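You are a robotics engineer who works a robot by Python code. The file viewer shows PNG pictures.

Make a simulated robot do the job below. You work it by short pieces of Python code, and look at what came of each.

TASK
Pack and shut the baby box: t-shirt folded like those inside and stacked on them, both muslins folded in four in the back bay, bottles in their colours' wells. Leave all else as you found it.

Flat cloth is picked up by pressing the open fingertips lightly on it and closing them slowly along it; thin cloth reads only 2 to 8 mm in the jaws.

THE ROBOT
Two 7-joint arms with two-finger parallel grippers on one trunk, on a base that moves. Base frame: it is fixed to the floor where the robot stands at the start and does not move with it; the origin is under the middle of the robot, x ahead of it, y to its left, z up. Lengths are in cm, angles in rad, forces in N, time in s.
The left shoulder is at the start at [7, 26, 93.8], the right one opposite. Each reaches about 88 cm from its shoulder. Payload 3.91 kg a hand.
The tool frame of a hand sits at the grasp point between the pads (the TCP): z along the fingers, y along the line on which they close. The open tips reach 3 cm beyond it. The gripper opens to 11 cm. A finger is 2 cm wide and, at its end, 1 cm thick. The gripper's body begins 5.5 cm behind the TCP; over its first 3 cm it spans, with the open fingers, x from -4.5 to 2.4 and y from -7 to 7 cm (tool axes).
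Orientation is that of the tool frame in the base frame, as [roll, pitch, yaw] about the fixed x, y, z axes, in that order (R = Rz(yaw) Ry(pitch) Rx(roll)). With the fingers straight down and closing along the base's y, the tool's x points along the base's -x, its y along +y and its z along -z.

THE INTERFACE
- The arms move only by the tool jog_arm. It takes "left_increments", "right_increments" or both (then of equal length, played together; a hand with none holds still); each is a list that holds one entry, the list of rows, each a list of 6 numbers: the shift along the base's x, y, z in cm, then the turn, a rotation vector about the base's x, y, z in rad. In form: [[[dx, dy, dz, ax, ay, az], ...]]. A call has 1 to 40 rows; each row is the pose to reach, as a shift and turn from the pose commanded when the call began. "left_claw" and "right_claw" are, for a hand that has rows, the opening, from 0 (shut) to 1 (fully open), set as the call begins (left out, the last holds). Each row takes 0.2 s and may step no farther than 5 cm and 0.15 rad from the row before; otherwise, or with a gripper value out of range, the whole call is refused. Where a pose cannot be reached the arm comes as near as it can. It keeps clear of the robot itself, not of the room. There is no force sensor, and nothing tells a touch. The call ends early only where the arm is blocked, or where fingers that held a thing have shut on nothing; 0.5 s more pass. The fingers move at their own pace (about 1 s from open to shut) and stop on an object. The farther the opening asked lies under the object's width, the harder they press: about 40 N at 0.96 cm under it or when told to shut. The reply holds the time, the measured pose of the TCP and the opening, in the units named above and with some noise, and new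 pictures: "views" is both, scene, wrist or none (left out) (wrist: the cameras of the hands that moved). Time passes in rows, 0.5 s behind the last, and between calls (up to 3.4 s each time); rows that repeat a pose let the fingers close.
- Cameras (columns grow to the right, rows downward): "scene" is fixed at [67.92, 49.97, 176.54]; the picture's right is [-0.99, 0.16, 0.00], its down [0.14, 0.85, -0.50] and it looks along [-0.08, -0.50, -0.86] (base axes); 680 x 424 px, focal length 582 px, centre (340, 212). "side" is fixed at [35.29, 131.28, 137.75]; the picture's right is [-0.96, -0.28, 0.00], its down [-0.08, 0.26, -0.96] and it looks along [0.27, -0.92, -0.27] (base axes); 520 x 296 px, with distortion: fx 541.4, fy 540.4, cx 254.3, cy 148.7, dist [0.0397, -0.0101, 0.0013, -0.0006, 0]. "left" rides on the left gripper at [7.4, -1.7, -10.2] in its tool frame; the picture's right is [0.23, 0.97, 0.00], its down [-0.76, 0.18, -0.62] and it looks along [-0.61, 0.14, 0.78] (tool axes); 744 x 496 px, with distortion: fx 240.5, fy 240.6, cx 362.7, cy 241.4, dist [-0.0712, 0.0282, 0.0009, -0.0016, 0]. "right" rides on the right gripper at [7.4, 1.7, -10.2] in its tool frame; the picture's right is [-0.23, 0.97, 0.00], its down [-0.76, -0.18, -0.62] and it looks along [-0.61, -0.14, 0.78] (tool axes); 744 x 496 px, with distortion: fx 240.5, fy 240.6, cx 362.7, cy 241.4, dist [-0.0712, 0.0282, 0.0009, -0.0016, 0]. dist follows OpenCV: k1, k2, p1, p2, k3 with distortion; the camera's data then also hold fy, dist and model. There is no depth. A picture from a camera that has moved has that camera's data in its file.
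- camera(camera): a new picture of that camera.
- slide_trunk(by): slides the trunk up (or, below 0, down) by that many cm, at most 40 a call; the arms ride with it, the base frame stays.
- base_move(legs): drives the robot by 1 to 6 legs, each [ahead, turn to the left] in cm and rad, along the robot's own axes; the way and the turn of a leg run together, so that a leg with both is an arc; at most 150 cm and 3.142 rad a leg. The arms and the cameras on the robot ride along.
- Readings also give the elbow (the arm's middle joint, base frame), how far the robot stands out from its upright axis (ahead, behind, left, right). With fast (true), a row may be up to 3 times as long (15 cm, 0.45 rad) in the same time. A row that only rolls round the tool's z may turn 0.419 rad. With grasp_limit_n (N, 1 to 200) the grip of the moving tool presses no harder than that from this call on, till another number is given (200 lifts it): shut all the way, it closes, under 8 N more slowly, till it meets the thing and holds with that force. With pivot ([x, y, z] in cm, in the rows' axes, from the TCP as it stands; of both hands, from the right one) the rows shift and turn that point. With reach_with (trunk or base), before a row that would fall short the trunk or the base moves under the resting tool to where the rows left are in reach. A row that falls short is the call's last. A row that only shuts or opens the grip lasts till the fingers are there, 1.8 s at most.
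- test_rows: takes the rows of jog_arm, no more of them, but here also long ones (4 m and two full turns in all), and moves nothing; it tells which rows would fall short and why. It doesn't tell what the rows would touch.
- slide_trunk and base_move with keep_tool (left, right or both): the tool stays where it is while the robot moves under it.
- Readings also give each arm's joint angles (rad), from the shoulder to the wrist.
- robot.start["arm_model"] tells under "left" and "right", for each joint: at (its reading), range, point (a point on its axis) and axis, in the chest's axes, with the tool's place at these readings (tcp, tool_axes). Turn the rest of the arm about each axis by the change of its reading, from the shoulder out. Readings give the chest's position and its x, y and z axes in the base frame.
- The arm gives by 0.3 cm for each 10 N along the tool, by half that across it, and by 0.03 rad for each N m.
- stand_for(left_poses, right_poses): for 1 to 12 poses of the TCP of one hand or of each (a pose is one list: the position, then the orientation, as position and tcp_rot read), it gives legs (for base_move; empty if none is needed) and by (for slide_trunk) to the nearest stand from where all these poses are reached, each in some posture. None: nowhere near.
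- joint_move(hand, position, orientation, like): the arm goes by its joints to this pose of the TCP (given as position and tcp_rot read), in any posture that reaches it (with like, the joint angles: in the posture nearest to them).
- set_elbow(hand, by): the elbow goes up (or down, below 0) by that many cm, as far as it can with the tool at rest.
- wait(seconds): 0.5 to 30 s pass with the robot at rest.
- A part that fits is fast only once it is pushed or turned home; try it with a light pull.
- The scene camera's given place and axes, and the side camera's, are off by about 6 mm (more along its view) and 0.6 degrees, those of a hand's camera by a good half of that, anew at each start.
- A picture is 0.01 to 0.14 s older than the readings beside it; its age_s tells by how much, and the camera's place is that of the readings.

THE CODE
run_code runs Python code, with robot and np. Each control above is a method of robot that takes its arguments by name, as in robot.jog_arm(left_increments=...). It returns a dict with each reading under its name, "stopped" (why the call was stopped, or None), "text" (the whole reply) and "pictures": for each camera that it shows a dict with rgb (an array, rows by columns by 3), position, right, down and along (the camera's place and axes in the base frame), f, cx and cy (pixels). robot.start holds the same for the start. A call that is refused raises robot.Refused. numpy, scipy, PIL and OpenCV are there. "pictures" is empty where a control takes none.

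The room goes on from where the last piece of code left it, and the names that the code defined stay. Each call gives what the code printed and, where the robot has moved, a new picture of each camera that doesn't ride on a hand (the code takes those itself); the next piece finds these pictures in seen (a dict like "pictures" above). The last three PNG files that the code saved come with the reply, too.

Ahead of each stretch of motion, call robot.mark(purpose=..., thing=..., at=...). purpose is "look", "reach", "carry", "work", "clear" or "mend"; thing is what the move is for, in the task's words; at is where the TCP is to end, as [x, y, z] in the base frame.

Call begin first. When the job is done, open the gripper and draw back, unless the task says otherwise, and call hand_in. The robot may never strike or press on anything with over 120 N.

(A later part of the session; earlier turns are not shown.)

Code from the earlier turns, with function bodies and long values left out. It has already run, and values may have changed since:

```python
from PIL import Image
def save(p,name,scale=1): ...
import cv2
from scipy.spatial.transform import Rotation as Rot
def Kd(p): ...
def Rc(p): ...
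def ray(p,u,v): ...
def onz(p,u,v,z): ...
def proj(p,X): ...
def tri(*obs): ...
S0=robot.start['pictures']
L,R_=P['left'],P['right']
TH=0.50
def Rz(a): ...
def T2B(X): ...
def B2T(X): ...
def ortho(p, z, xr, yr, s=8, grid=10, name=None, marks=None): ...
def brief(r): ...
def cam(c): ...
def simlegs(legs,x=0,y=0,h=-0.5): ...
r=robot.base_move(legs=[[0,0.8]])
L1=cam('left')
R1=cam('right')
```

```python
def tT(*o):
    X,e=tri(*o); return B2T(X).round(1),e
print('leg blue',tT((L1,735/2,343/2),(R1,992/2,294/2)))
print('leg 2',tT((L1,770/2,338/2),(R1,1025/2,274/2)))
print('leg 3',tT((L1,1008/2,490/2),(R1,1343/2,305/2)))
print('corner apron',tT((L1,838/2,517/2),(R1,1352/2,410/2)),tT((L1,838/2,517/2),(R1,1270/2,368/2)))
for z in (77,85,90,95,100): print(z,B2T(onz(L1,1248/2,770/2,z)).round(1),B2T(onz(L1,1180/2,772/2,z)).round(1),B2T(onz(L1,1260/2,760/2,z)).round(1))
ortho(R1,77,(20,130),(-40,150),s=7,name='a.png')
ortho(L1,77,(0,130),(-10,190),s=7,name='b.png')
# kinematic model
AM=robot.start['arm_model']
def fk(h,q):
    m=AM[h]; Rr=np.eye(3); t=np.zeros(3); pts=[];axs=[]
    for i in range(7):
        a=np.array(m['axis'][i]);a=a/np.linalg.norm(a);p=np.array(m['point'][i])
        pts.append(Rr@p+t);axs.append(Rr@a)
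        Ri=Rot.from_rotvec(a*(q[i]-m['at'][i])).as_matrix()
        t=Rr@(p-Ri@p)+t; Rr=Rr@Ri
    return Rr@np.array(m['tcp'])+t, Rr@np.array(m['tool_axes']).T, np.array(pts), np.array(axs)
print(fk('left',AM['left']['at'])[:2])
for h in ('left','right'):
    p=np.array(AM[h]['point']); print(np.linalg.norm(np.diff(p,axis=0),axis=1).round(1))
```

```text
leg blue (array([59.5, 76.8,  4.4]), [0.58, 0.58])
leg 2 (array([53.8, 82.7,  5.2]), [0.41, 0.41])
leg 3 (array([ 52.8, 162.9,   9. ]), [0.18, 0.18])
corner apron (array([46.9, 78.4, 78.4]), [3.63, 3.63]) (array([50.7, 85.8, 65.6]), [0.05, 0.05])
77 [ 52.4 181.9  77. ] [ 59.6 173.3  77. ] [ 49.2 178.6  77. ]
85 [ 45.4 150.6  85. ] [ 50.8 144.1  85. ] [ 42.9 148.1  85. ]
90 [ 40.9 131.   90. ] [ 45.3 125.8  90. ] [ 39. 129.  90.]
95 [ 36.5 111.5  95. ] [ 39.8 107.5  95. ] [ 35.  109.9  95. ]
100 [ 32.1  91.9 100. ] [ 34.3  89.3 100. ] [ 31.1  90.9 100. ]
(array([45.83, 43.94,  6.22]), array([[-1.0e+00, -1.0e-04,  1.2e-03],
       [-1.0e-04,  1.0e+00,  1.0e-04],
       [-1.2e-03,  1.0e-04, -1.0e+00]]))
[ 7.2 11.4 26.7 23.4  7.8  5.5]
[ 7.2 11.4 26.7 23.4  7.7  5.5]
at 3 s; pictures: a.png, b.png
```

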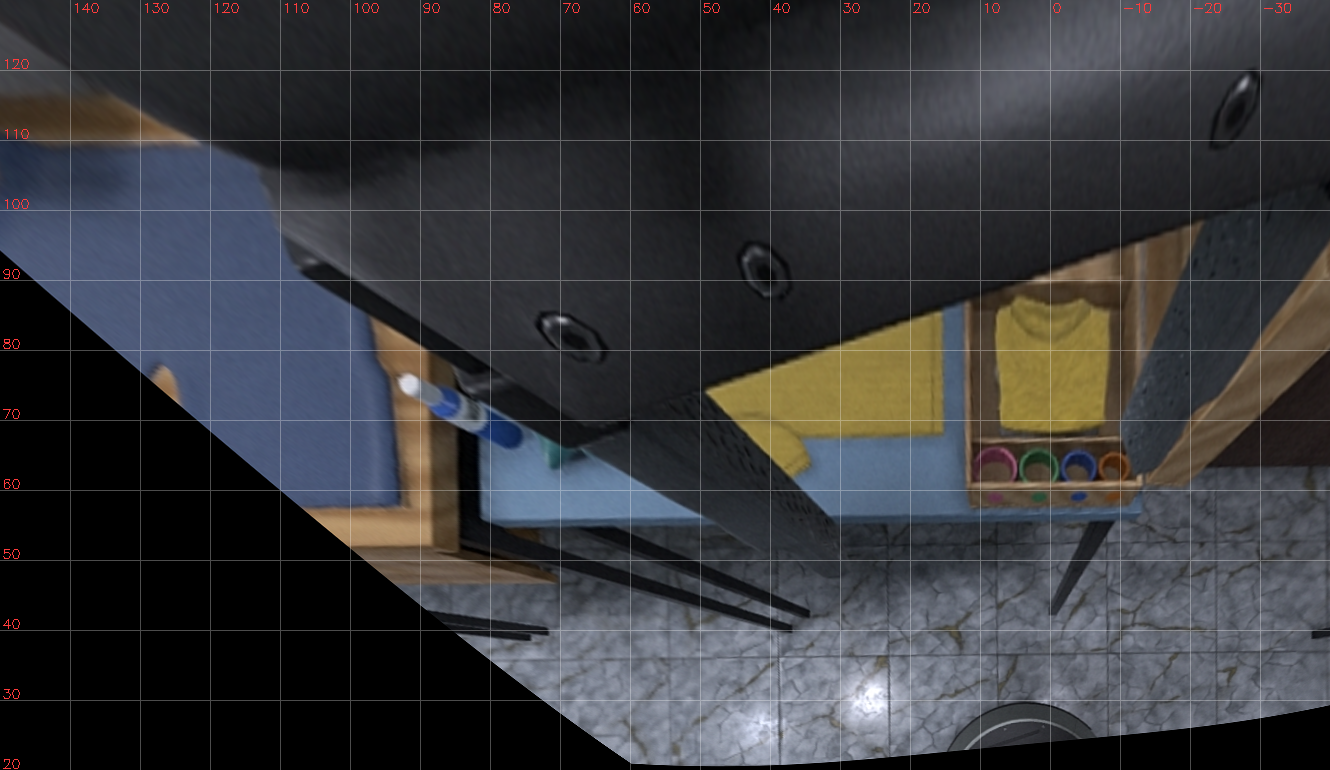

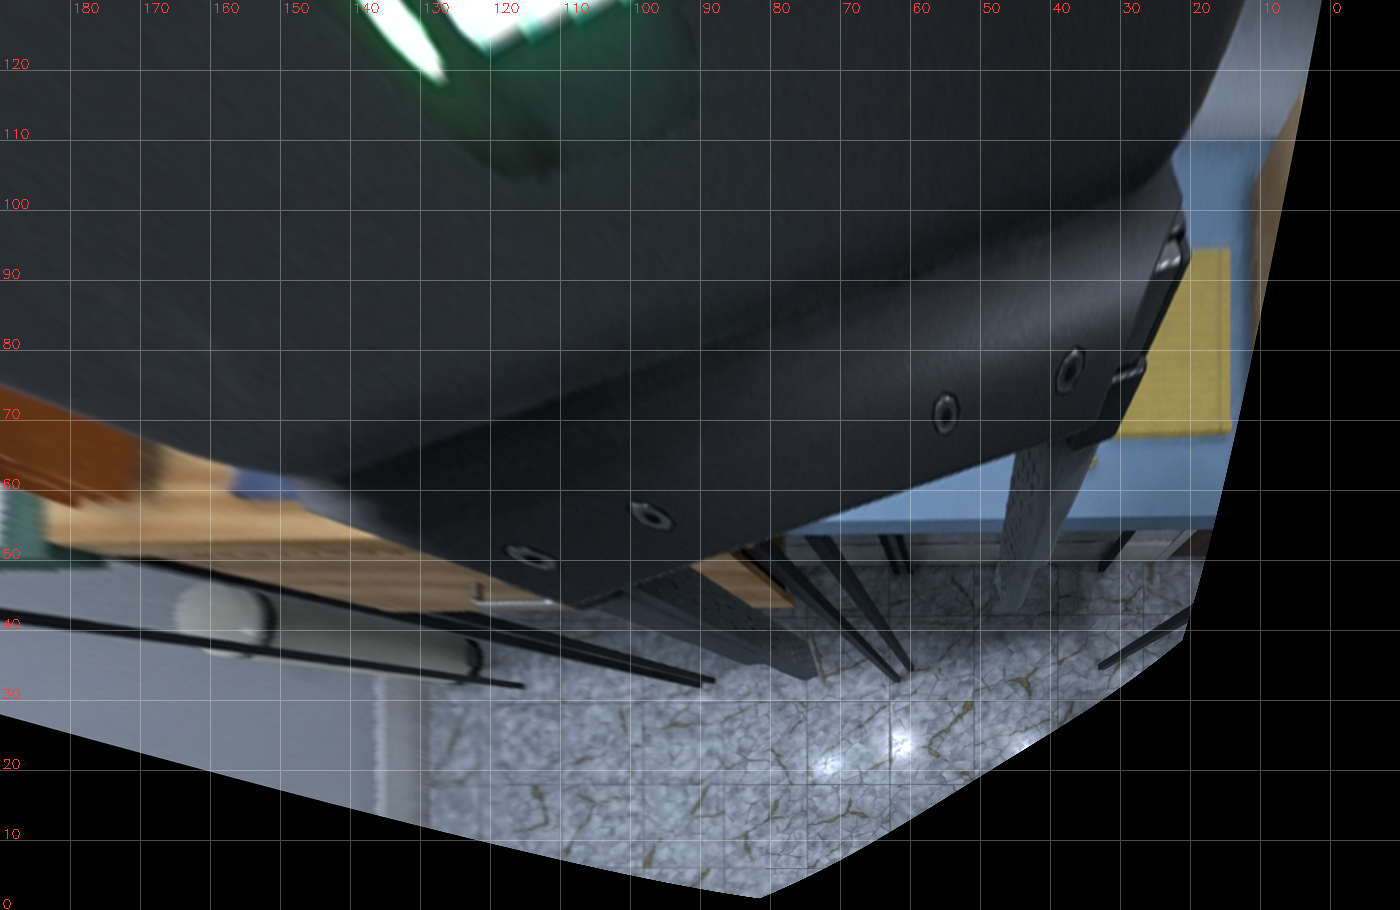

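```python
from scipy.optimize import least_squares
RDOWN=np.array([[-1,0,0],[0,1,0],[0,0,-1.]])
def Rt(yaw=0,pitch=0,roll=0):
    # tool orientation in the table frame. yaw about Z; pitch>0 leans the fingertips away (tool's own forward); roll>0 leans the tips to the tool's +y
    return Rz(yaw)@Rot.from_rotvec([0,-pitch,0]).as_matrix()@Rot.from_rotvec([roll,0,0]).as_matrix()@RDOWN
def ik(h,pos,Rm,q0=None,n=6,rng=np.random.default_rng(0)):
    lim=np.array(AM[h]['range']);best=None
    for k in range(n):
        q=np.array(q0) if (q0 is not None and k==0) else rng.uniform(lim[:,0],lim[:,1])
        q=np.clip(q,lim[:,0]+.02,lim[:,1]-.02)
        def f(q):
            p,Rr,_,_=fk(h,q)
            return np.r_[p-pos,20*Rot.from_matrix(Rr@Rm.T).as_rotvec(),0.05*((q-lim.mean(1))/(lim[:,1]-lim[:,0])*2)**3]
        s=least_squares(f,q,bounds=(lim[:,0]+.01,lim[:,1]-.01),max_nfev=60)
        e=np.linalg.norm(s.fun[:6]); m=np.min(np.minimum(s.x-lim[:,0],lim[:,1]-s.x))
        if best is None or (e-0.1*m)<(best[0]-0.1*best[1]): best=(e,m,s.x)
    return best
import time
t0=time.time()
for cz in (105,118):
  for h,X,yaw in [('right',(61.5,8,86),0),('right',(61.5,-8,86),0),('right',(97,0,82),0),('right',(95,17,80),0),('right',(66,17,80),0),('left',(100,42,80),0),('left',(61,42,80),0),('left',(99,48,84),0),('left',(61.5,-8,86),-0.8),('left',(61.5,8,86),-0.8),('left',(75,65,120),0)]:
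    e,m,q=ik(h,np.array(X)-[32,31,cz],Rt(yaw),n=4)
    print(cz,h,X,round(e,2),round(m,2),q.round(2))
print(time.time()-t0)
```

```text
105 right (61.5, 8, 86) 6.84 0.01 [-0.68  2.56  0.48  2.5  -0.57  0.24  2.99]
105 right (61.5, -8, 86) 7.46 0.01 [ 2.24  0.9  -2.2   2.5  -1.35  0.3  -2.99]
105 right (97, 0, 82) 0.0 0.24 [ 1.86  0.38 -2.19  1.1  -1.23  0.47  2.28]
105 right (95, 17, 80) 1.43 0.01 [ 1.93 -0.39  2.56  1.14  0.96  0.64 -2.34]
105 right (66, 17, 80) 8.36 0.01 [ 1.53  0.55 -1.52  2.22 -1.46  0.16  2.99]
105 left (100, 42, 80) 0.0 0.06 [ 1.39 -0.12  0.03  0.18 -1.41 -1.62  1.52]
105 left (61, 42, 80) 10.35 0.01 [ 2.1   0.33 -2.56  2.5  -0.33 -0.19  2.99]
105 left (99, 48, 84) 0.0 0.24 [ 1.86  0.06 -2.23  0.9  -1.23  0.62  2.42]
105 left (61.5, -8, 86) 38.58 0.01 [ 1.29 -0.39  2.56  0.04  1.46  0.06 -2.22]
105 left (61.5, 8, 86) 5.75 0.01 [ 1.91 -0.39 -1.61  1.69 -1.13  0.25  2.94]
105 left (75, 65, 120) 1.26 0.01 [ 2.93  0.41 -2.56  1.62 -1.46  1.1   2.23]
118 right (61.5, 8, 86) 4.77 0.01 [ 1.92  0.6  -2.56  2.5  -0.65 -0.34  2.99]
118 right (61.5, -8, 86) 0.0 0.02 [ 1.85 -0.04  2.23  2.49  0.93 -0.31  2.46]
118 right (97, 0, 82) 0.0 0.28 [ 1.55  0.38 -2.02  0.92 -1.19  0.26  2.17]
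118 right (95, 17, 80) 11.67 0.01 [ 1.2  -0.39  2.56  0.04 -0.63  1.57  2.99]
118 right (66, 17, 80) 5.26 0.01 [ 1.16  0.53 -1.53  2.14 -1.46 -0.31  2.99]
118 left (100, 42, 80) 0.0 0.24 [ 0.95 -0.16 -0.03  0.71 -0.6  -1.69  0.75]
118 left (61, 42, 80) 3.44 0.01 [ 0.97  0.34 -2.22  2.49  1.46 -2.    0.86]
118 left (99, 48, 84) 0.0 0.25 [ 1.57  0.04 -2.09  0.71 -1.22  0.39  2.3 ]
118 left (61.5, -8, 86) 15.64 0.01 [ 1.14 -0.39 -1.52  1.41 -1.06 -0.42  2.32]
118 left (61.5, 8, 86) 5.79 0.01 [ 0.4  -0.39 -1.31  1.7   0.49 -2.    0.13]
118 left (75, 65, 120) 0.0 0.03 [-0.35  2.53  0.67  1.96 -1.22  0.83  2.62]
7.395693778991699
at 3 s; pictures: none, as the robot has not moved
```

```python
def rodr(a,th):
    K=np.array([[0,-a[2],a[1]],[a[2],0,-a[0]],[-a[1],a[0],0]])
    return np.eye(3)+np.sin(th)[:,None,None]*K+(1-np.cos(th))[:,None,None]*(K@K)
def fkb(h,Q):
    m=AM[h];N=len(Q);Rr=np.tile(np.eye(3),(N,1,1));t=np.zeros((N,3));pts=[];axs=[]
    for i in range(7):
        a=np.array(m['axis'][i]);a=a/np.linalg.norm(a);p=np.array(m['point'][i])
        pts.append(Rr@p+t);axs.append(Rr@a)
        Ri=rodr(a,Q[:,i]-m['at'][i])
        t=np.einsum('nij,nj->ni',Rr,p-Ri@p)+t;Rr=Rr@Ri
    return Rr@np.array(m['tcp'])+t,Rr@np.array(m['tool_axes']).T,np.stack(pts,1),np.stack(axs,1)
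def ikb(h,pos,Rm,Q=None,N=200,it=80,seed=0,cen=0.05):
    lim=np.array(AM[h]['range']);mid=lim.mean(1);hw=(lim[:,1]-lim[:,0])/2
    if Q is None: Q=np.random.default_rng(seed).uniform(lim[:,0],lim[:,1],(N,7))
    Q=np.array(Q,float).reshape(-1,7)
    for k in range(it):
        p,Rr,pts,axs=fkb(h,Q)
        e=np.concatenate([pos-p,20*Rot.from_matrix(Rm@Rr.transpose(0,2,1)).as_rotvec()],1)
        J=np.concatenate([np.cross(axs,p[:,None]-pts),20*axs],2).transpose(0,2,1)
        for rep in range(2):
            Jp=J.transpose(0,2,1)@np.linalg.inv(J@J.transpose(0,2,1)+(4 if k<it-15 else .3)*np.eye(6))
            dq=np.einsum('nij,nj->ni',Jp,e)
            if k<it-10:
                g=-cen*((Q-mid)/hw)**5*4
                dq+=g-np.einsum('nij,nj->ni',Jp@J,g)
            blk=((Q<=lim[:,0]+1e-6)&(dq<0))|((Q>=lim[:,1]-1e-6)&(dq>0))
            J=J*(~blk)[:,None,:]
        dq*=np.minimum(1,0.4/np.maximum(1e-9,np.abs(dq).max(1)))[:,None]
        Q=np.clip(Q+dq,lim[:,0],lim[:,1])
    p,Rr,pts,axs=fkb(h,Q)
    e=np.linalg.norm(np.concatenate([pos-p,20*Rot.from_matrix(Rm@Rr.transpose(0,2,1)).as_rotvec()],1),axis=1)
    return Q,e,np.minimum(Q-lim[:,0],lim[:,1]-Q).min(1),pts
def fam(h,pos,Rm):
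    Q,e,m,pts=ikb(h,np.array(pos,float),Rm)
    ok=e<0.2;out=[]
    for i in sorted(np.where(ok)[0],key=lambda i:-m[i]):
        if all(np.abs(Q[i]-Q[j]).max()>1.2 for j in out): out.append(i)
    return [(round(m[i],2),Q[i].round(2),pts[i,3].round(0)) for i in out[:4]]
t0=time.time()
for cz in (100,118):
  for h,X,yaw in [('left',(61,42,80),0),('left',(80,42,80),0),('left',(100,42,80),0),('left',(70,65,120),0),('left',(61.5,8,86),-0.8),('left',(61.5,-8,86),-0.8)]:
    print(cz,h,X)
    for f in fam(h,np.array(X)-[30,31,cz],Rt(yaw)): print('    ',*f)
print(time.time()-t0)
```

```text
100 left (61, 42, 80)
     0.0 [ 2.29  0.07 -2.15  2.51 -0.72  0.09 -2.45] [37. 26. 24.]
100 left (80, 42, 80)
     0.01 [ 2.29  0.   -2.55  1.88 -0.48  0.45 -2.95] [37. 24. 23.]
100 left (100, 42, 80)
     0.11 [ 1.48 -0.13  0.12  0.15 -1.17 -1.71  1.28] [45. 21. -0.]
     0.08 [ 1.44 -0.32 -0.25  0.21  1.17 -1.79 -0.81] [43. 13. -2.]
100 left (70, 65, 120)
100 left (61.5, 8, 86)
100 left (61.5, -8, 86)
118 left (61, 42, 80)
     0.2 [ 1.55  0.11 -2.1   2.31 -1.18 -0.36 -2.58] [45. 28. -2.]
118 left (80, 42, 80)
     0.06 [ 1.46  0.25 -1.82  1.62 -1.3  -0.12  2.94] [44. 33. -5.]
118 left (100, 42, 80)
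     0.26 [ 1.11 -0.14 -0.12  0.39 -0.61 -1.49  0.79] [ 42.  20. -14.]
118 left (70, 65, 120)
     0.08 [-0.28  2.49  0.68  2.07 -1.22  0.83  2.69] [18. 47. 29.]
     0.01 [ 2.72  0.75 -2.2   2.05 -1.46  0.79  2.66] [21. 50. 26.]
     0.0 [ 2.92 -0.21  2.56  2.1   0.5   0.91  3.  ] [18. 20. 36.]
118 left (61.5, 8, 86)
118 left (61.5, -8, 86)
3.0429725646972656
at 3 s; pictures: none, as the robot has not moved
```

```python
def ikmany(h,POS,Rm,q0,it=70):
    # batch over targets
    POS=np.array(POS,float);Q=np.tile(np.array(q0,float),(len(POS),1))
    return ikb(h,POS,Rm,Q=Q,it=it)
xs=np.arange(25,80,5);ys=np.arange(-20,60,8)
for dz in (-50,-40,-30,-20,-5):
    POS=[[x,y,dz] for x in xs for y in ys]
    Q,e,m,pts=ikmany('left',POS,Rt(0),[0.6,0.2,0,1.2,0,-1.6,0],it=120)
    M=np.where(e<0.3,m,-1).reshape(len(xs),len(ys))
    print('dz',dz,' y=',ys)
    for x,row in zip(xs,M): print('%3d '%x,' '.join('%4.2f'%v if v>=0 else '  . ' for v in row))
print(fk('right',[0.6,0.2,0,1.2,0,-1.6,0])[:2],fk('left',[0.6,0.2,0,1.2,0,-1.6,0])[:2])
```

```text
dz -50  y= [-20 -12  -4   4  12  20  28  36  44  52]
 25  0.01 0.17 0.12 0.11 0.13 0.17 0.17 0.14 0.11 0.11
 30    .  0.17 0.13 0.11 0.11 0.12 0.13 0.11 0.10 0.12
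 35    .  0.12 0.15 0.12 0.11 0.10 0.10 0.10 0.11 0.14
 40    .  0.07 0.19 0.14 0.12 0.11 0.11 0.11 0.13 0.17
 45    .  0.02 0.17 0.18 0.15 0.13 0.13 0.14 0.17 0.21
 50    .  0.00 0.12 0.24 0.20 0.18 0.18 0.19 0.22 0.28
 55    .    .  0.10 0.19 0.28 0.25 0.24 0.26 0.30 0.38
 60    .    .  0.04 0.20 0.27 0.34 0.34 0.36 0.43 0.58
 65    .    .    .    .  0.30 0.39 0.47 0.56 0.45   . 
 70    .    .    .    .    .    .    .    .    .    . 
 75    .    .    .    .    .    .    .    .    .    . 
dz -40  y= [-20 -12  -4   4  12  20  28  36  44  52]
 25    .    .    .    .    .    .    .    .    .    . 
 30    .    .    .    .    .    .    .    .    .    . 
 35    .    .    .    .    .    .    .    .    .    . 
 40    .  0.00   .    .    .    .    .    .    .    . 
 45    .  0.03   .    .    .    .    .    .    .    . 
 50    .    .  0.02   .    .    .    .    .    .  0.00
 55    .    .  0.08 0.03   .    .    .    .  0.01 0.08
 60    .    .  0.03 0.14 0.08 0.05 0.04 0.06 0.11 0.20
 65    .    .  0.01 0.14 0.22 0.17 0.17 0.19 0.25 0.45
 70    .    .    .    .  0.26 0.35 0.37 0.43 0.32   . 
 75    .    .    .    .    .    .    .    .    .    . 
dz -30  y= [-20 -12  -4   4  12  20  28  36  44  52]
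 25    .    .    .    .    .    .    .    .    .    . 
 30    .    .    .    .    .    .    .    .    .    . 
 35    .    .    .    .    .    .    .    .    .    . 
 40    .    .    .    .    .    .    .    .    .    . 
 45    .    .    .    .    .    .    .    .    .    . 
 50    .    .    .    .    .    .    .    .    .    . 
 55    .    .    .    .    .    .    .    .    .    . 
 60    .    .  0.00   .    .    .    .    .    .    . 
 65    .    .  0.00 0.04   .    .    .    .  0.00 0.10
 70    .    .    .  0.14 0.15 0.09 0.08 0.11 0.22 0.22
 75    .    .    .    .    .  0.15 0.28   .    .    . 
dz -20  y= [-20 -12  -4   4  12  20  28  36  44  52]
 25    .    .    .    .    .    .    .    .    .    . 
 30    .    .    .    .    .    .    .    .    .    . 
 35    .    .    .    .    .    .    .    .    .    . 
 40    .    .    .    .    .    .    .    .    .    . 
 45    .    .    .    .    .    .    .    .    .    . 
 50    .    .    .    .    .    .    .    .    .    . 
 55    .    .    .    .    .    .    .    .    .    . 
 60    .    .    .    .    .    .    .    .    .    . 
 65    .    .    .    .    .    .    .    .    .    . 
 70    .    .    .  0.06   .    .    .    .  0.00 0.26
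 75    .    .    .    .    .  0.21 0.19 0.26   .    . 
dz -5  y= [-20 -12  -4   4  12  20  28  36  44  52]
 25    .    .    .    .    .    .    .    .    .    . 
 30    .    .    .    .    .    .    .    .    .    . 
 35    .    .    .    .    .    .    .    .    .    . 
 40    .    .    .    .    .    .    .    .    .    . 
 45    .    .    .    .    .    .    .    .    .    . 
 50    .    .    .    .    .    .    .    .    .    . 
 55    .    .    .    .    .    .    .    .    .    . 
 60    .    .    .    .    .    .    .    .    .    . 
 65    .    .  0.01   .    .    .    .    .    .  0.00
 70    .    .    .  0.10 0.04 0.00   .  0.00 0.06   . 
 75    .    .    .    .    .    .    .    .    .    . 
(array([ 64.75826298, -39.80845296, -42.93759975]), array([[-0.97568962,  0.11216784,  0.18828136],
       [ 0.07742867,  0.98013123, -0.18264526],
       [-0.20502569, -0.16362628, -0.96498907]])) (array([ 64.77831066,  39.79579848, -42.92937558]), array([[-0.97563353, -0.1121988 ,  0.18855251],
       [-0.07732773,  0.98005463,  0.18306667],
       [-0.20533163,  0.16402555, -0.96485025]]))
at 3 s; pictures: none, as the robot has not moved
```

```python
def showmap(q0,dzs,Rm=Rt(0),h='left',xs=np.arange(25,80,5),ys=np.arange(-20,60,8)):
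    for dz in dzs:
        POS=[[x,y,dz] for x in xs for y in ys]
        Q,e,m,pts=ikmany(h,POS,Rm,q0,it=120)
        M=np.where(e<0.3,m,-1).reshape(len(xs),len(ys))
        print('dz',dz,' y=',ys)
        for x,row in zip(xs,M): print('%3d '%x,' '.join('%4.2f'%v if v>=0 else '  . ' for v in row))
        i=len(ys)*4+5; print('  sample',POS[i],Q[i].round(2),pts[i,3].round(0))
for X in [(45,20,-50),(45,20,-35),(45,20,-20),(45,20,0),(35,10,-35),(60,10,-35),(50,0,-20)]:
    print(X)
    for f in fam('left',X,Rt(0)): print('    ',*f)
showmap([0.6,0.2,0,1.2,0,-1.6,0],[-58,-54,-46])
```

```text
(45, 20, -50)
     0.22 [ 1.11  0.49 -1.69  1.63 -1.25 -0.43  2.66] [ 38.  41. -16.]
     0.14 [ 0.13 -0.02 -0.15  1.74 -0.01 -1.87  0.16] [ 15.  25. -37.]
(45, 20, -35)
     0.0 [ 1.42  0.54 -1.66  1.97 -1.47 -0.19  3.  ] [41. 43. -5.]
(45, 20, -20)
(45, 20, 0)
     0.03 [ 2.47  0.46 -1.98  1.93 -1.32  0.75  2.97] [30. 40. 27.]
(35, 10, -35)
     0.28 [ 1.65  0.14 -2.05  2.23 -1.14 -0.22 -2.69] [45. 29.  2.]
(60, 10, -35)
     0.15 [ 1.52  0.11 -1.82  1.11 -1.32  0.07  2.59] [45. 27. -3.]
(50, 0, -20)
     0.04 [ 2.11 -0.1  -2.19  1.65 -0.86  0.49 -2.96] [40. 20. 18.]
dz -58  y= [-20 -12  -4   4  12  20  28  36  44  52]
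 25  0.00 0.21 0.38 0.37 0.40 0.43 0.44 0.34 0.30 0.35
 30    .  0.16 0.33 0.37 0.38 0.39 0.39 0.37 0.34 0.38
 35    .  0.12 0.27 0.38 0.37 0.37 0.37 0.37 0.37 0.39
 40    .  0.08 0.21 0.32 0.38 0.37 0.37 0.37 0.39 0.42
 45    .  0.02 0.18 0.27 0.34 0.38 0.39 0.40 0.42 0.49
 50    .    .  0.16 0.26 0.32 0.37 0.42 0.45 0.49 0.59
 55    .    .  0.04 0.25 0.33 0.39 0.46 0.54 0.61 0.59
 60    .    .    .    .  0.32 0.42 0.50 0.58 0.45   . 
 65    .    .    .    .    .    .    .    .    .    . 
 70    .    .    .    .    .    .    .    .    .    . 
 75    .    .    .    .    .    .    .    .    .    . 
  sample [np.int64(45), np.int64(20), -58] [ 0.11 -0.02 -0.17  1.5   0.08 -1.61  0.1 ] [ 14.  25. -37.]
dz -54  y= [-20 -12  -4   4  12  20  28  36  44  52]
 25  0.01 0.21 0.25 0.24 0.27 0.30 0.30 0.27 0.24 0.24
 30    .  0.17 0.26 0.24 0.24 0.26 0.26 0.24 0.23 0.25
 35    .  0.12 0.28 0.25 0.24 0.24 0.24 0.23 0.24 0.26
 40    .  0.07 0.22 0.27 0.25 0.24 0.24 0.24 0.26 0.29
 45    .  0.04 0.16 0.28 0.28 0.26 0.26 0.27 0.29 0.34
 50    .    .  0.14 0.23 0.31 0.31 0.30 0.32 0.35 0.42
 55    .    .  0.11 0.22 0.29 0.35 0.37 0.39 0.44 0.55
 60    .    .    .  0.21 0.32 0.38 0.45 0.52 0.60 0.37
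 65    .    .    .    .  0.16 0.38 0.48 0.40   .    . 
 70    .    .    .    .    .    .    .    .    .    . 
 75    .    .    .    .    .    .    .    .    .    . 
  sample [np.int64(45), np.int64(20), -54] [ 0.13  0.02 -0.26  1.62  0.29 -1.75 -0.02] [ 15.  26. -37.]
dz -46  y= [-20 -12  -4   4  12  20  28  36  44  52]
 25  0.00 0.04 0.00   .  0.00 0.03 0.05 0.01 0.00   . 
 30    .  0.07 0.00   .    .  0.00 0.00 0.00   .  0.00
 35    .  0.10 0.03 0.00   .    .    .    .  0.00 0.01
 40    .  0.07 0.07 0.01 0.00 0.00 0.00 0.00 0.00 0.04
 45    .  0.02 0.12 0.06 0.02 0.01 0.00 0.02 0.04 0.09
 50    .    .  0.12 0.12 0.07 0.05 0.05 0.07 0.10 0.16
 55    .    .  0.07 0.20 0.15 0.12 0.12 0.14 0.18 0.25
 60    .    .  0.08 0.16 0.25 0.22 0.21 0.23 0.28 0.40
 65    .    .    .  0.17 0.27 0.34 0.35 0.38 0.49 0.20
 70    .    .    .    .    .  0.31 0.37 0.08   .    . 
 75    .    .    .    .    .    .    .    .    .    . 
  sample [np.int64(45), np.int64(20), -46] [ 0.18  0.07 -0.32  1.83  0.3  -2.    0.03] [ 17.  28. -37.]
at 3 s; pictures: none, as the robot has not moved
```

```python
print('column',onz(seen['scene'],525,262,22).round(1),onz(seen['scene'],598,301,22).round(1))
s=least_squares(lambda v:simlegs([[v[0],v[1]],[v[0],-0.316-v[1]]],0.1,0,0.316)[:2]-[37.5,30],[25,0.8]).x
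legs=[[float(s[0]),float(s[1])],[float(s[0]),float(-0.316-s[1])]];print(legs)
robot.mark(purpose='reach',thing='the t-shirt on the table',at=list(T2B([83,74,140])))
r=robot.slide_trunk(by=40);brief(r)
r=robot.base_move(legs=legs);brief(r);ST=r
L2=cam('left');R2=cam('right')
save(L2,'a.png',2);save(R2,'b.png',2)
```

```text
column [  2.7 -13.   22. ] [-13.7   2.   22. ]
[[25.178321076634326, 0.8758921813802575], [25.178321076634326, -1.1918921813802574]]
left T[ 29.8  56.2 139.9] rot[ 3.14  0.   -2.32] gap 11.01
right T[ 38.    7.1 156.1] rot[ 3.14  0.   -2.32] gap 11.01
base T[0.1 0. ] hd 0.314 chest z 133.8 t 8.1 | stopped: None
left T[ 82.2  74.3 139.9] rot[ 3.14  0.   -2.64] gap 11.01
right T[ 75.   25.1 156.1] rot[ 3.14  0.   -2.64] gap 11.01
base T[36.7 30. ] hd 0.010 chest z 133.8 t 14.3 | stopped: None
at 14 s; pictures: scene, side, a.png, b.png
```

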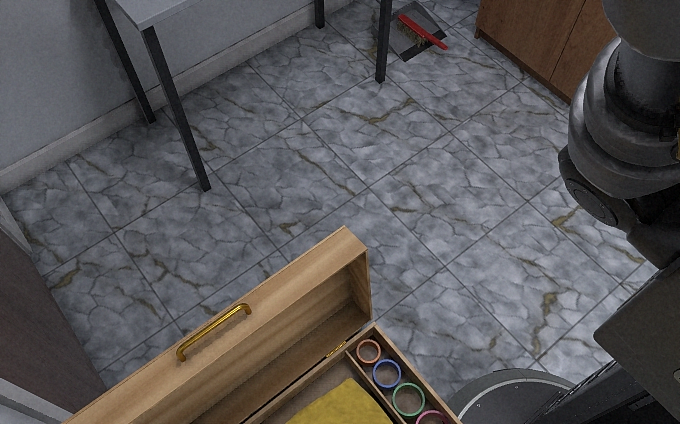

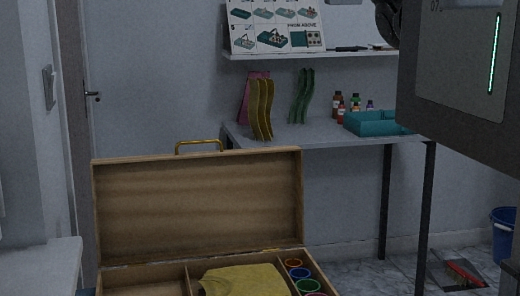

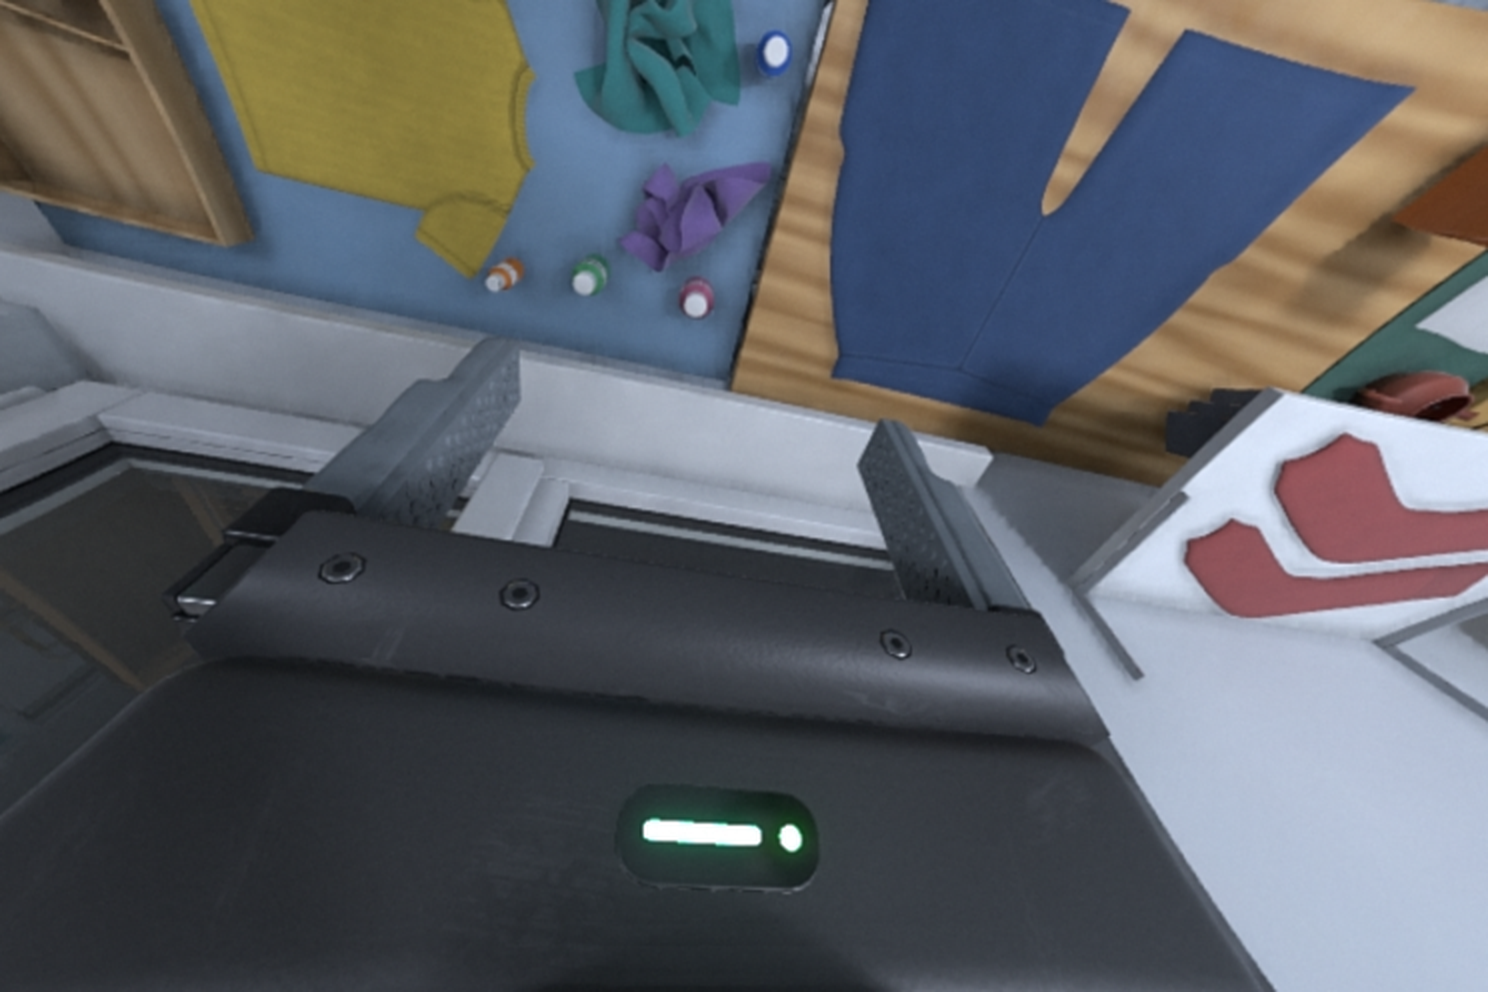

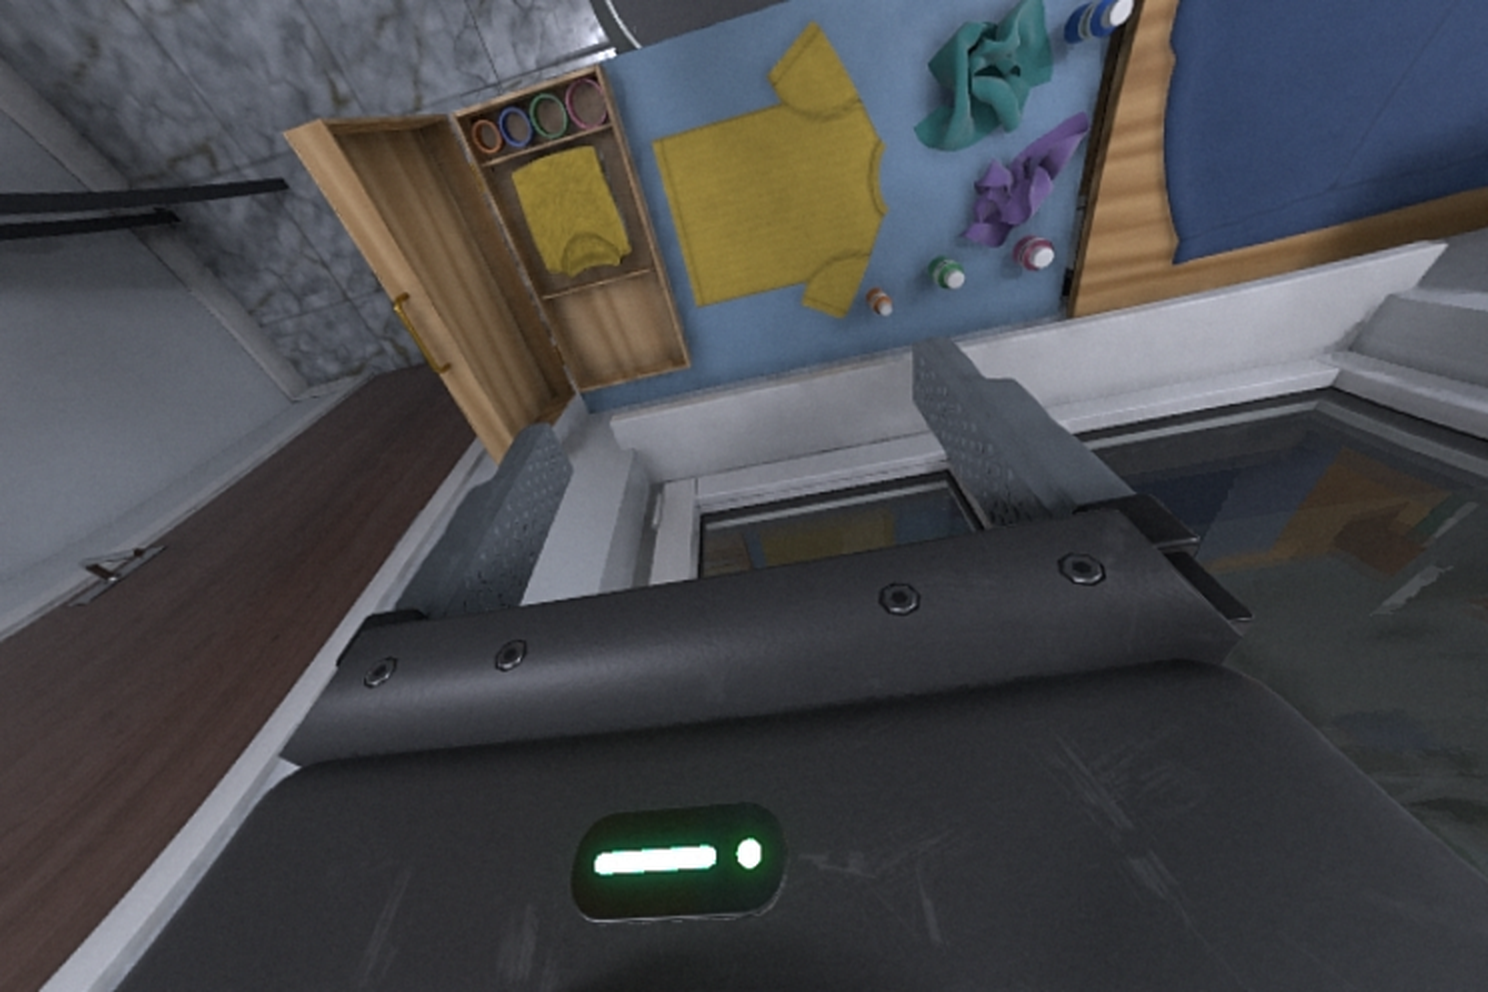

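```python
def crop(p,u0,v0,u1,v1,s,name=None,grid=20):
    im=np.asarray(p['rgb']).astype(np.uint8)
    M=np.array([[s,0,-u0*s],[0,s,-v0*s]],float)
    im=cv2.warpAffine(im,M,(int((u1-u0)*s),int((v1-v0)*s)),flags=cv2.INTER_CUBIC)
    if grid:
        for u in range(int(np.ceil(u0/grid)*grid),int(u1),grid):
            cv2.line(im,(int((u-u0)*s),0),(int((u-u0)*s),8),(255,255,255),1);cv2.putText(im,str(u),(int((u-u0)*s)+2,18),0,.4,(255,80,80),1)
        for v in range(int(np.ceil(v0/grid)*grid),int(v1),grid):
            cv2.line(im,(0,int((v-v0)*s)),(8,int((v-v0)*s)),(255,255,255),1);cv2.putText(im,str(v),(10,int((v-v0)*s)+4),0,.4,(255,80,80),1)
    if name: Image.fromarray(im).save(name)
    return im
ortho(R2,76.5,(52,115),(-25,88),s=13,name='a.png')
ortho(L2,76.5,(52,115),(-25,88),s=13,name='b.png')
h=lambda u,v:(u/2-.25,v/2-.25)
print('hem far',tT((L,*h(787,575)),(R_,*h(1293,417)),(L2,*h(258,169)),(R2,*h(698,306))))
print('hem near',tT((L,*h(720,349)),(R_,*h(1268,242)),(R1,*h(767,477)),(R2,*h(653,143)),(L1,*h(16,408))))
print('sleeve near tip',tT((L,*h(1121,100)),(R2,*h(815,20))))
print('sleeve near low',tT((L,*h(985,223)),(R2,*h(768,75)),(R1,*h(918,461))))
print('sleeve far tip',tT((L,*h(1029,579)),(R2,*h(843,319)),(L2,*h(471,278))))
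print('sleeve far low',tT((R2,*h(802,302)),(L2,*h(415,237))))
print('collar near',tT((L,*h(1198,339)),(R2,*h(886,145)),(L2,*h(536,73))))
print('collar far',tT((L,*h(1163,438)),(R2,*h(887,212)),(L2,*h(536,165))))
print('orange cap',tT((L,*h(1141,609)),(R2,*h(885,308)),(L2,*h(494,284))))
print('green cap',tT((L,*h(1297,567)),(R2,*h(955,280)),(L2,*h(584,285))))
print('pink cap',tT((R2,*h(1043,258)),(L2,*h(695,305))))
print('blue cap',tT((R1,*h(1243,549)),(R2,*h(1121,9)),(L2,*h(775,52))))
print('box back left top',tT((R_,*h(1299,497)),(R2,*h(690,366)),(L2,*h(221,245))))
print('sill R',tT((R2,*h(611,423)),(S0['side'],203/2.5,592/2.5)),'sill L',tT((R2,*h(1447,245)),(L2,*h(992,456))))
print('shelf corner',[B2T(onz(L2,*h(1280,392),z)).round(1) for z in (120,125,130,135)])
```

```text
hem far (array([94.2, 14.9, 76.8]), [0.91, 0.51, 0.66, 0.84])
hem near (array([67.8, 14.9, 77.2]), [0.69, 0.35, 0.26, 0.84, 0.37])
sleeve near tip (array([59.6, 41.8, 74.1]), [0.1, 0.1])
sleeve near low (array([64.1, 34. , 76. ]), [0.62, 0.22, 0.59])
sleeve far tip (array([102.9,  40.7,  76.2]), [0.58, 0.97, 0.62])
sleeve far low (array([97.6, 34.1, 79.1]), [0.04, 0.04])
collar near (array([76.3, 50. , 76.4]), [0.43, 0.74, 0.45])
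collar far (array([86. , 50. , 76.2]), [0.47, 0.69, 0.46])
orange cap (array([99.9, 47. , 83.8]), [0.46, 0.63, 0.55])
green cap (array([97.5, 58.9, 83.5]), [0.51, 0.65, 0.58])
pink cap (array([96.7, 73.5, 84.3]), [0.08, 0.08])
blue cap (array([68.1, 76.7, 85.4]), [0.67, 0.16, 0.63])
box back left top (array([103.3,  11.4,  82.2]), [0.87, 0.58, 0.79])
sill R (array([105.9,  -2.7,  93.2]), [0.41, 0.41]) sill L (array([102.9, 117.1,  96.9]), [0.2, 0.2])
shelf corner [array([ 80.4, 115.2, 120. ]), array([ 79.5, 108.1, 125. ]), array([ 78.5, 101. , 130. ]), array([ 77.6,  93.9, 135. ])]
at 14 s; pictures: a.png, b.png
```

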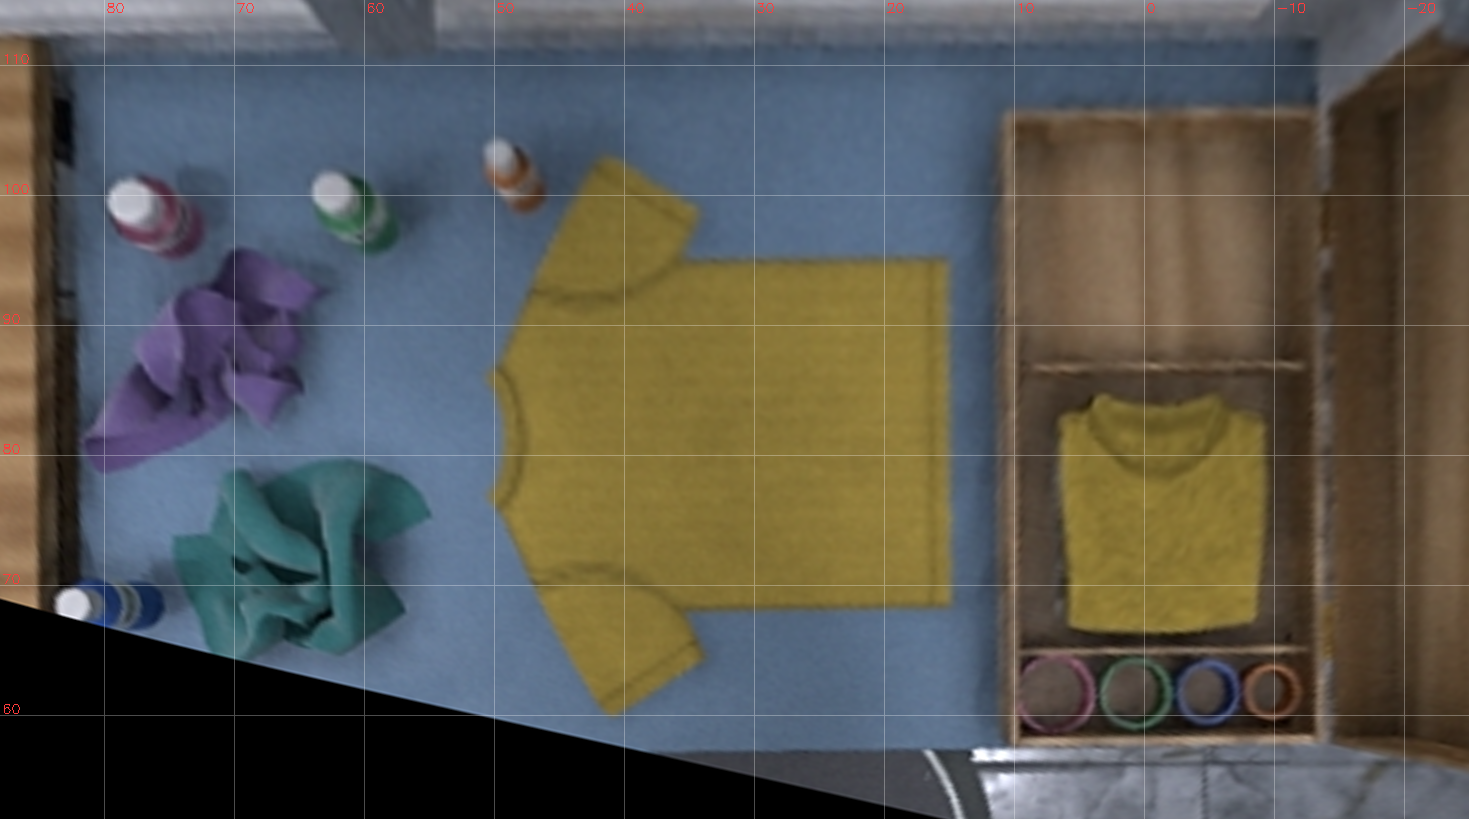

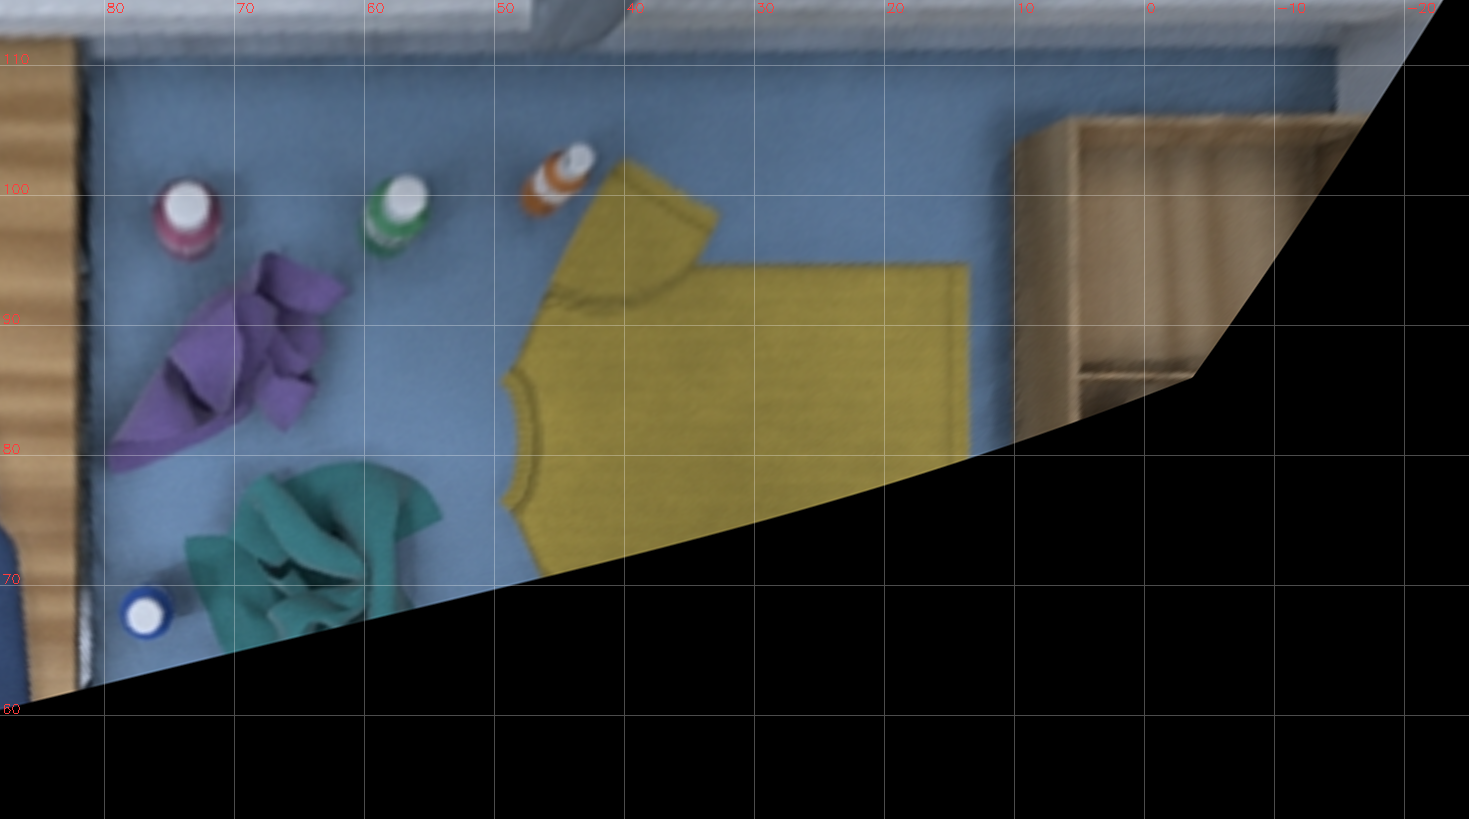

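```python
for p in (L,L1,L2): p['hand']='left'
for p in (R_,R1,R2): p['hand']='right'
CAL={'left':np.zeros(6),'right':np.zeros(6)}
def fix(p,cal=None):
    c=(cal or CAL)[p['hand']]; raw=p.get('raw',p)
    R0=Rc(raw); Rn=Rot.from_rotvec(c[3:]).as_matrix()@R0
    q=dict(raw); q['raw']=raw; q['position']=np.array(raw['position'])+R0.T@c[:3]; q['right'],q['down'],q['along']=Rn
    return q
OBS={
'hemfar':(1,[(L,787,575),(R_,1293,417),(L2,258,169),(R2,698,306),(L1,92,588)]),
'hemnear':(1,[(L,720,349),(R_,1268,242),(R1,767,477),(R2,653,143),(L1,16,408)]),
'sn':(1,[(L,1121,100),(R2,815,20)]),
'snl':(1,[(L,985,223),(R2,768,75),(R1,918,461)]),
'sf':(1,[(L,1029,579),(R2,843,319),(L2,471,278)]),
'sfl':(1,[(R2,802,302),(L2,415,237)]),
'cn':(1,[(L,1198,339),(R2,886,145),(L2,536,73)]),
'cf':(1,[(L,1163,438),(R2,887,212),(L2,536,165)]),
'apn':(1,[(L,1003,272),(R2,780,104)]),
'orange':(0,[(L,1141,609),(R2,885,308),(L2,494,284)]),
'green':(0,[(L,1297,567),(R2,955,280),(L2,584,285)]),
'pink':(0,[(R2,1043,258),(L2,695,305)]),
'blue':(0,[(R1,1243,549),(R2,1121,9),(L2,775,52)]),
'bbl':(0,[(R_,1299,497),(R2,690,366),(L2,221,245)]),
'wo':(0,[(L,374,367),(R_,1018,357),(R1,574,433),(R2,486,136)]),
'wb':(0,[(L,432,347),(R_,1063,329),(R1,616,437),(R2,515,126)]),
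'wg':(0,[(L,499,325),(R_,1116,295),(R1,662,440),(R2,548,116)]),
'wp':(0,[(L,580,300),(R_,1185,250),(R1,713,444),(R2,586,103)]),
'teal':(0,[(L,1271,305),(L2,575,74),(R2,914,131)]),
'tabFR':(0,[(L,305,316),(R1,535,381)]),
'floorA':(2,[(L,657,70),(R_,884,96),(R1,904,213),(L1,654,217)]),
}
OBS={k:(t,[(p,u/2-.25,v/2-.25) for p,u,v in o]) for k,(t,o) in OBS.items()}
def BA(OBS,zprior=None):
    keys=list(OBS);X0=np.array([tri(*OBS[k][1])[0] for k in keys])
    def f(v,show=False):
        cal={'left':v[:6],'right':v[6:12]};zt=v[12];X=v[13:].reshape(-1,3);res=[]
        fx={}
        for k,x in zip(keys,X):
            t,o=OBS[k];e=[]
            for p,u,w in o:
                if id(p) not in fx: fx[id(p)]=fix(p,cal)
                e+=list((proj(fx[id(p)],x)[0]-[u,w])/0.6)
            if show: print(k,B2T(x).round(2),(np.array(e)*.6).round(1))
            res+=e
            if t==1: res.append((x[2]-zt)/0.1)
            if t==2: res.append(x[2]/0.1)
        res+=list(v[:12]/np.tile([.25,.25,.3,.005,.005,.005],2))
        if zprior: res.append((zt-zprior)/0.05)
        return np.array(res)
    s=least_squares(f,np.r_[np.zeros(12),76.5,X0.ravel()],loss='soft_l1',x_scale='jac')
    f(s.x,True);print('cal',s.x[:6].round(4),s.x[6:12].round(4),'z',s.x[12].round(2))
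    return s.x
v=BA(OBS)
```

```text
hemfar [94.09 15.6  76.49] [ 0.6  0.4 -0.1  0.  -0.2 -0.5 -0.5 -0.   0.1  0.4]
hemnear [67.7  15.43 76.7 ] [ 0.4  0.2 -0.4  0.3  0.7  0.9 -0.5 -0.6  0.2 -0.8]
sn [59.16 41.62 76.57] [ 0.2  0.1 -0.8 -0. ]
snl [63.72 34.33 76.58] [ 0.1 -0.5 -0.2  0.4 -0.1  1.4]
sf [102.33  41.68  76.57] [ 0.5 -0.1 -0.4 -0.3 -0.5  0.5]
sfl [97.88 34.53 76.61] [-0.3  0.8  0.4 -0.4]
cn [76.01 50.89 76.64] [-0.  -0.7 -0.2 -0.1 -0.2  1.7]
cf [85.45 50.99 76.62] [-0.2 -0.1  0.8 -1.  -0.3  0.5]
apn [67.3  35.68 76.6 ] [-0.1  0.2  0.3 -0.5]
orange [99.45 47.94 84.1 ] [ 0.  -0.3  0.4  0.8 -0.3 -0.2]
green [96.9  59.83 84.02] [-0.2  0.2  0.7 -0.1  0.  -0.2]
pink [96.81 74.87 82.22] [-0.  -0.2 -0.1  0.2]
blue [67.73 77.68 84.69] [ 0.1  0.2 -0.4  0.4  1.  -0.4]
bbl [103.3   11.77  81.24] [ 0.1  1.3 -0.5  0.1  0.8 -0.8]
wo [61.14 -8.19 79.22] [-0.1 -0.1 -0.   0.4  0.2 -0.   0.2 -0. ]
wb [61.11 -3.33 79.26] [-0.3  0.5 -0.  -0.3  0.3 -0.6  0.4  0.2]
wg [61.1   1.94 79.27] [-0.2  0.9 -0.1 -0.5  0.2 -0.5  0.2 -0. ]
wp [61.    7.94 79.44] [-0.2  0.4  0.  -0.1  0.7 -0.6  0.   0.1]
teal [74.8  55.35 76.46] [-0.  -0.  -0.2  0.5  0.  -1.2]
tabFR [ 57.06 -13.32  75.71] [ 0.1 -0.6 -0.5  1.4]
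floorA [ 4.724e+01  1.909e+01 -3.000e-02] [ 25.5   0.5  21.8 -12.  -66.5  -0.  -76.3 -39.8]
cal [ 0.4017  0.1988 -0.255  -0.004  -0.0149 -0.0031] [ 8.450e-02  5.020e-02  1.579e-01 -1.040e-02  1.000e-04 -3.400e-03] z 76.6
at 14 s; pictures: none, as the robot has not moved
```

```python
OBS.pop('floorA')
v=BA(OBS)
CAL={'left':v[:6].copy(),'right':v[6:12].copy()}
def onX(p,u,v,X):
    o,w=ray(p,u,v);o=B2T(o);w=B2T(w);return o+w*(X-o[0])/w[0]
fL2=fix(L2);fR2=fix(R2);fR1=fix(R1);fL=fix(L);fR=fix(R_)
for u,w in [(1078,592),(1380,642),(1140,678)]: print('shelf at wall',onX(fL2,*h(u,w),110).round(1))
ims=[ortho(p,z,(56,92),(-15,15),s=12,grid=5) for z in (78,79.5) for p in (fR2,fR1,fR,fL)]
Image.fromarray(np.vstack([np.hstack(ims[:4]),np.hstack(ims[4:])])).save('a.png')
```

```text
hemfar [94.48 15.47 76.32] [ 0.8  0.5 -0.  -0.1 -0.4 -0.3 -0.3  0.2  0.1 -0. ]
hemnear [67.99 15.33 76.48] [ 0.6  0.2 -0.4  0.3  0.6  0.6 -0.4 -0.5  0.2 -1.3]
sn [59.43 41.54 76.35] [ 0.2  0.1 -0.9 -0.2]
snl [63.99 34.26 76.36] [ 0.2 -0.5 -0.2  0.3 -0.4  1. ]
sf [102.74  41.59  76.35] [ 0.4 -0.1 -0.3 -0.3 -0.6  0.6]
sfl [98.26 34.42 76.39] [-0.2  0.7  0.3 -0.4]
cn [76.35 50.84 76.41] [-0.  -0.6 -0.1 -0.1 -0.3  1.7]
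cf [85.8  50.95 76.39] [-0.2 -0.1  0.9 -1.1 -0.3  0.5]
apn [67.58 35.6  76.38] [-0.1  0.2  0.3 -0.6]
orange [99.82 47.88 83.92] [ 0.  -0.3  0.5  0.7 -0.3 -0.1]
green [97.27 59.8  83.82] [-0.2  0.2  0.8 -0.2  0.  -0.2]
pink [97.24 74.87 81.94] [-0.  -0.3 -0.1  0.3]
blue [68.1 77.6 84.7] [-0.4  0.3  0.   0.3  0.6 -0.6]
bbl [103.65  11.63  81.1 ] [ 0.1  1.  -0.3  0.1  0.6 -0.8]
wo [61.36 -8.34 79.06] [-0.1 -0.2  0.   0.3  0.2 -0.1  0.1  0.1]
wb [61.33 -3.47 79.09] [-0.3  0.5  0.  -0.3  0.3 -0.7  0.3  0.3]
wg [61.32  1.81 79.09] [-0.2  0.9 -0.  -0.5  0.2 -0.6  0.1  0. ]
wp [61.23  7.82 79.26] [-0.2  0.3  0.  -0.1  0.5 -0.8 -0.1  0.1]
teal [75.13 55.33 76.19] [-0.   0.  -0.3  0.5  0.1 -1.3]
tabFR [ 57.27 -13.46  75.57] [ 0.1 -0.6 -0.5  1.5]
cal [ 0.4033  0.2328 -0.0241 -0.0015 -0.0135 -0.0032] [ 0.035  -0.046   0.2031 -0.0066  0.0013 -0.0052] z 76.38
shelf at wall [110.  128.2 113.2]
shelf at wall [110.  179.5 112.8]
shelf at wall [110.  128.2 124.9]
at 14 s; pictures: a.png
```

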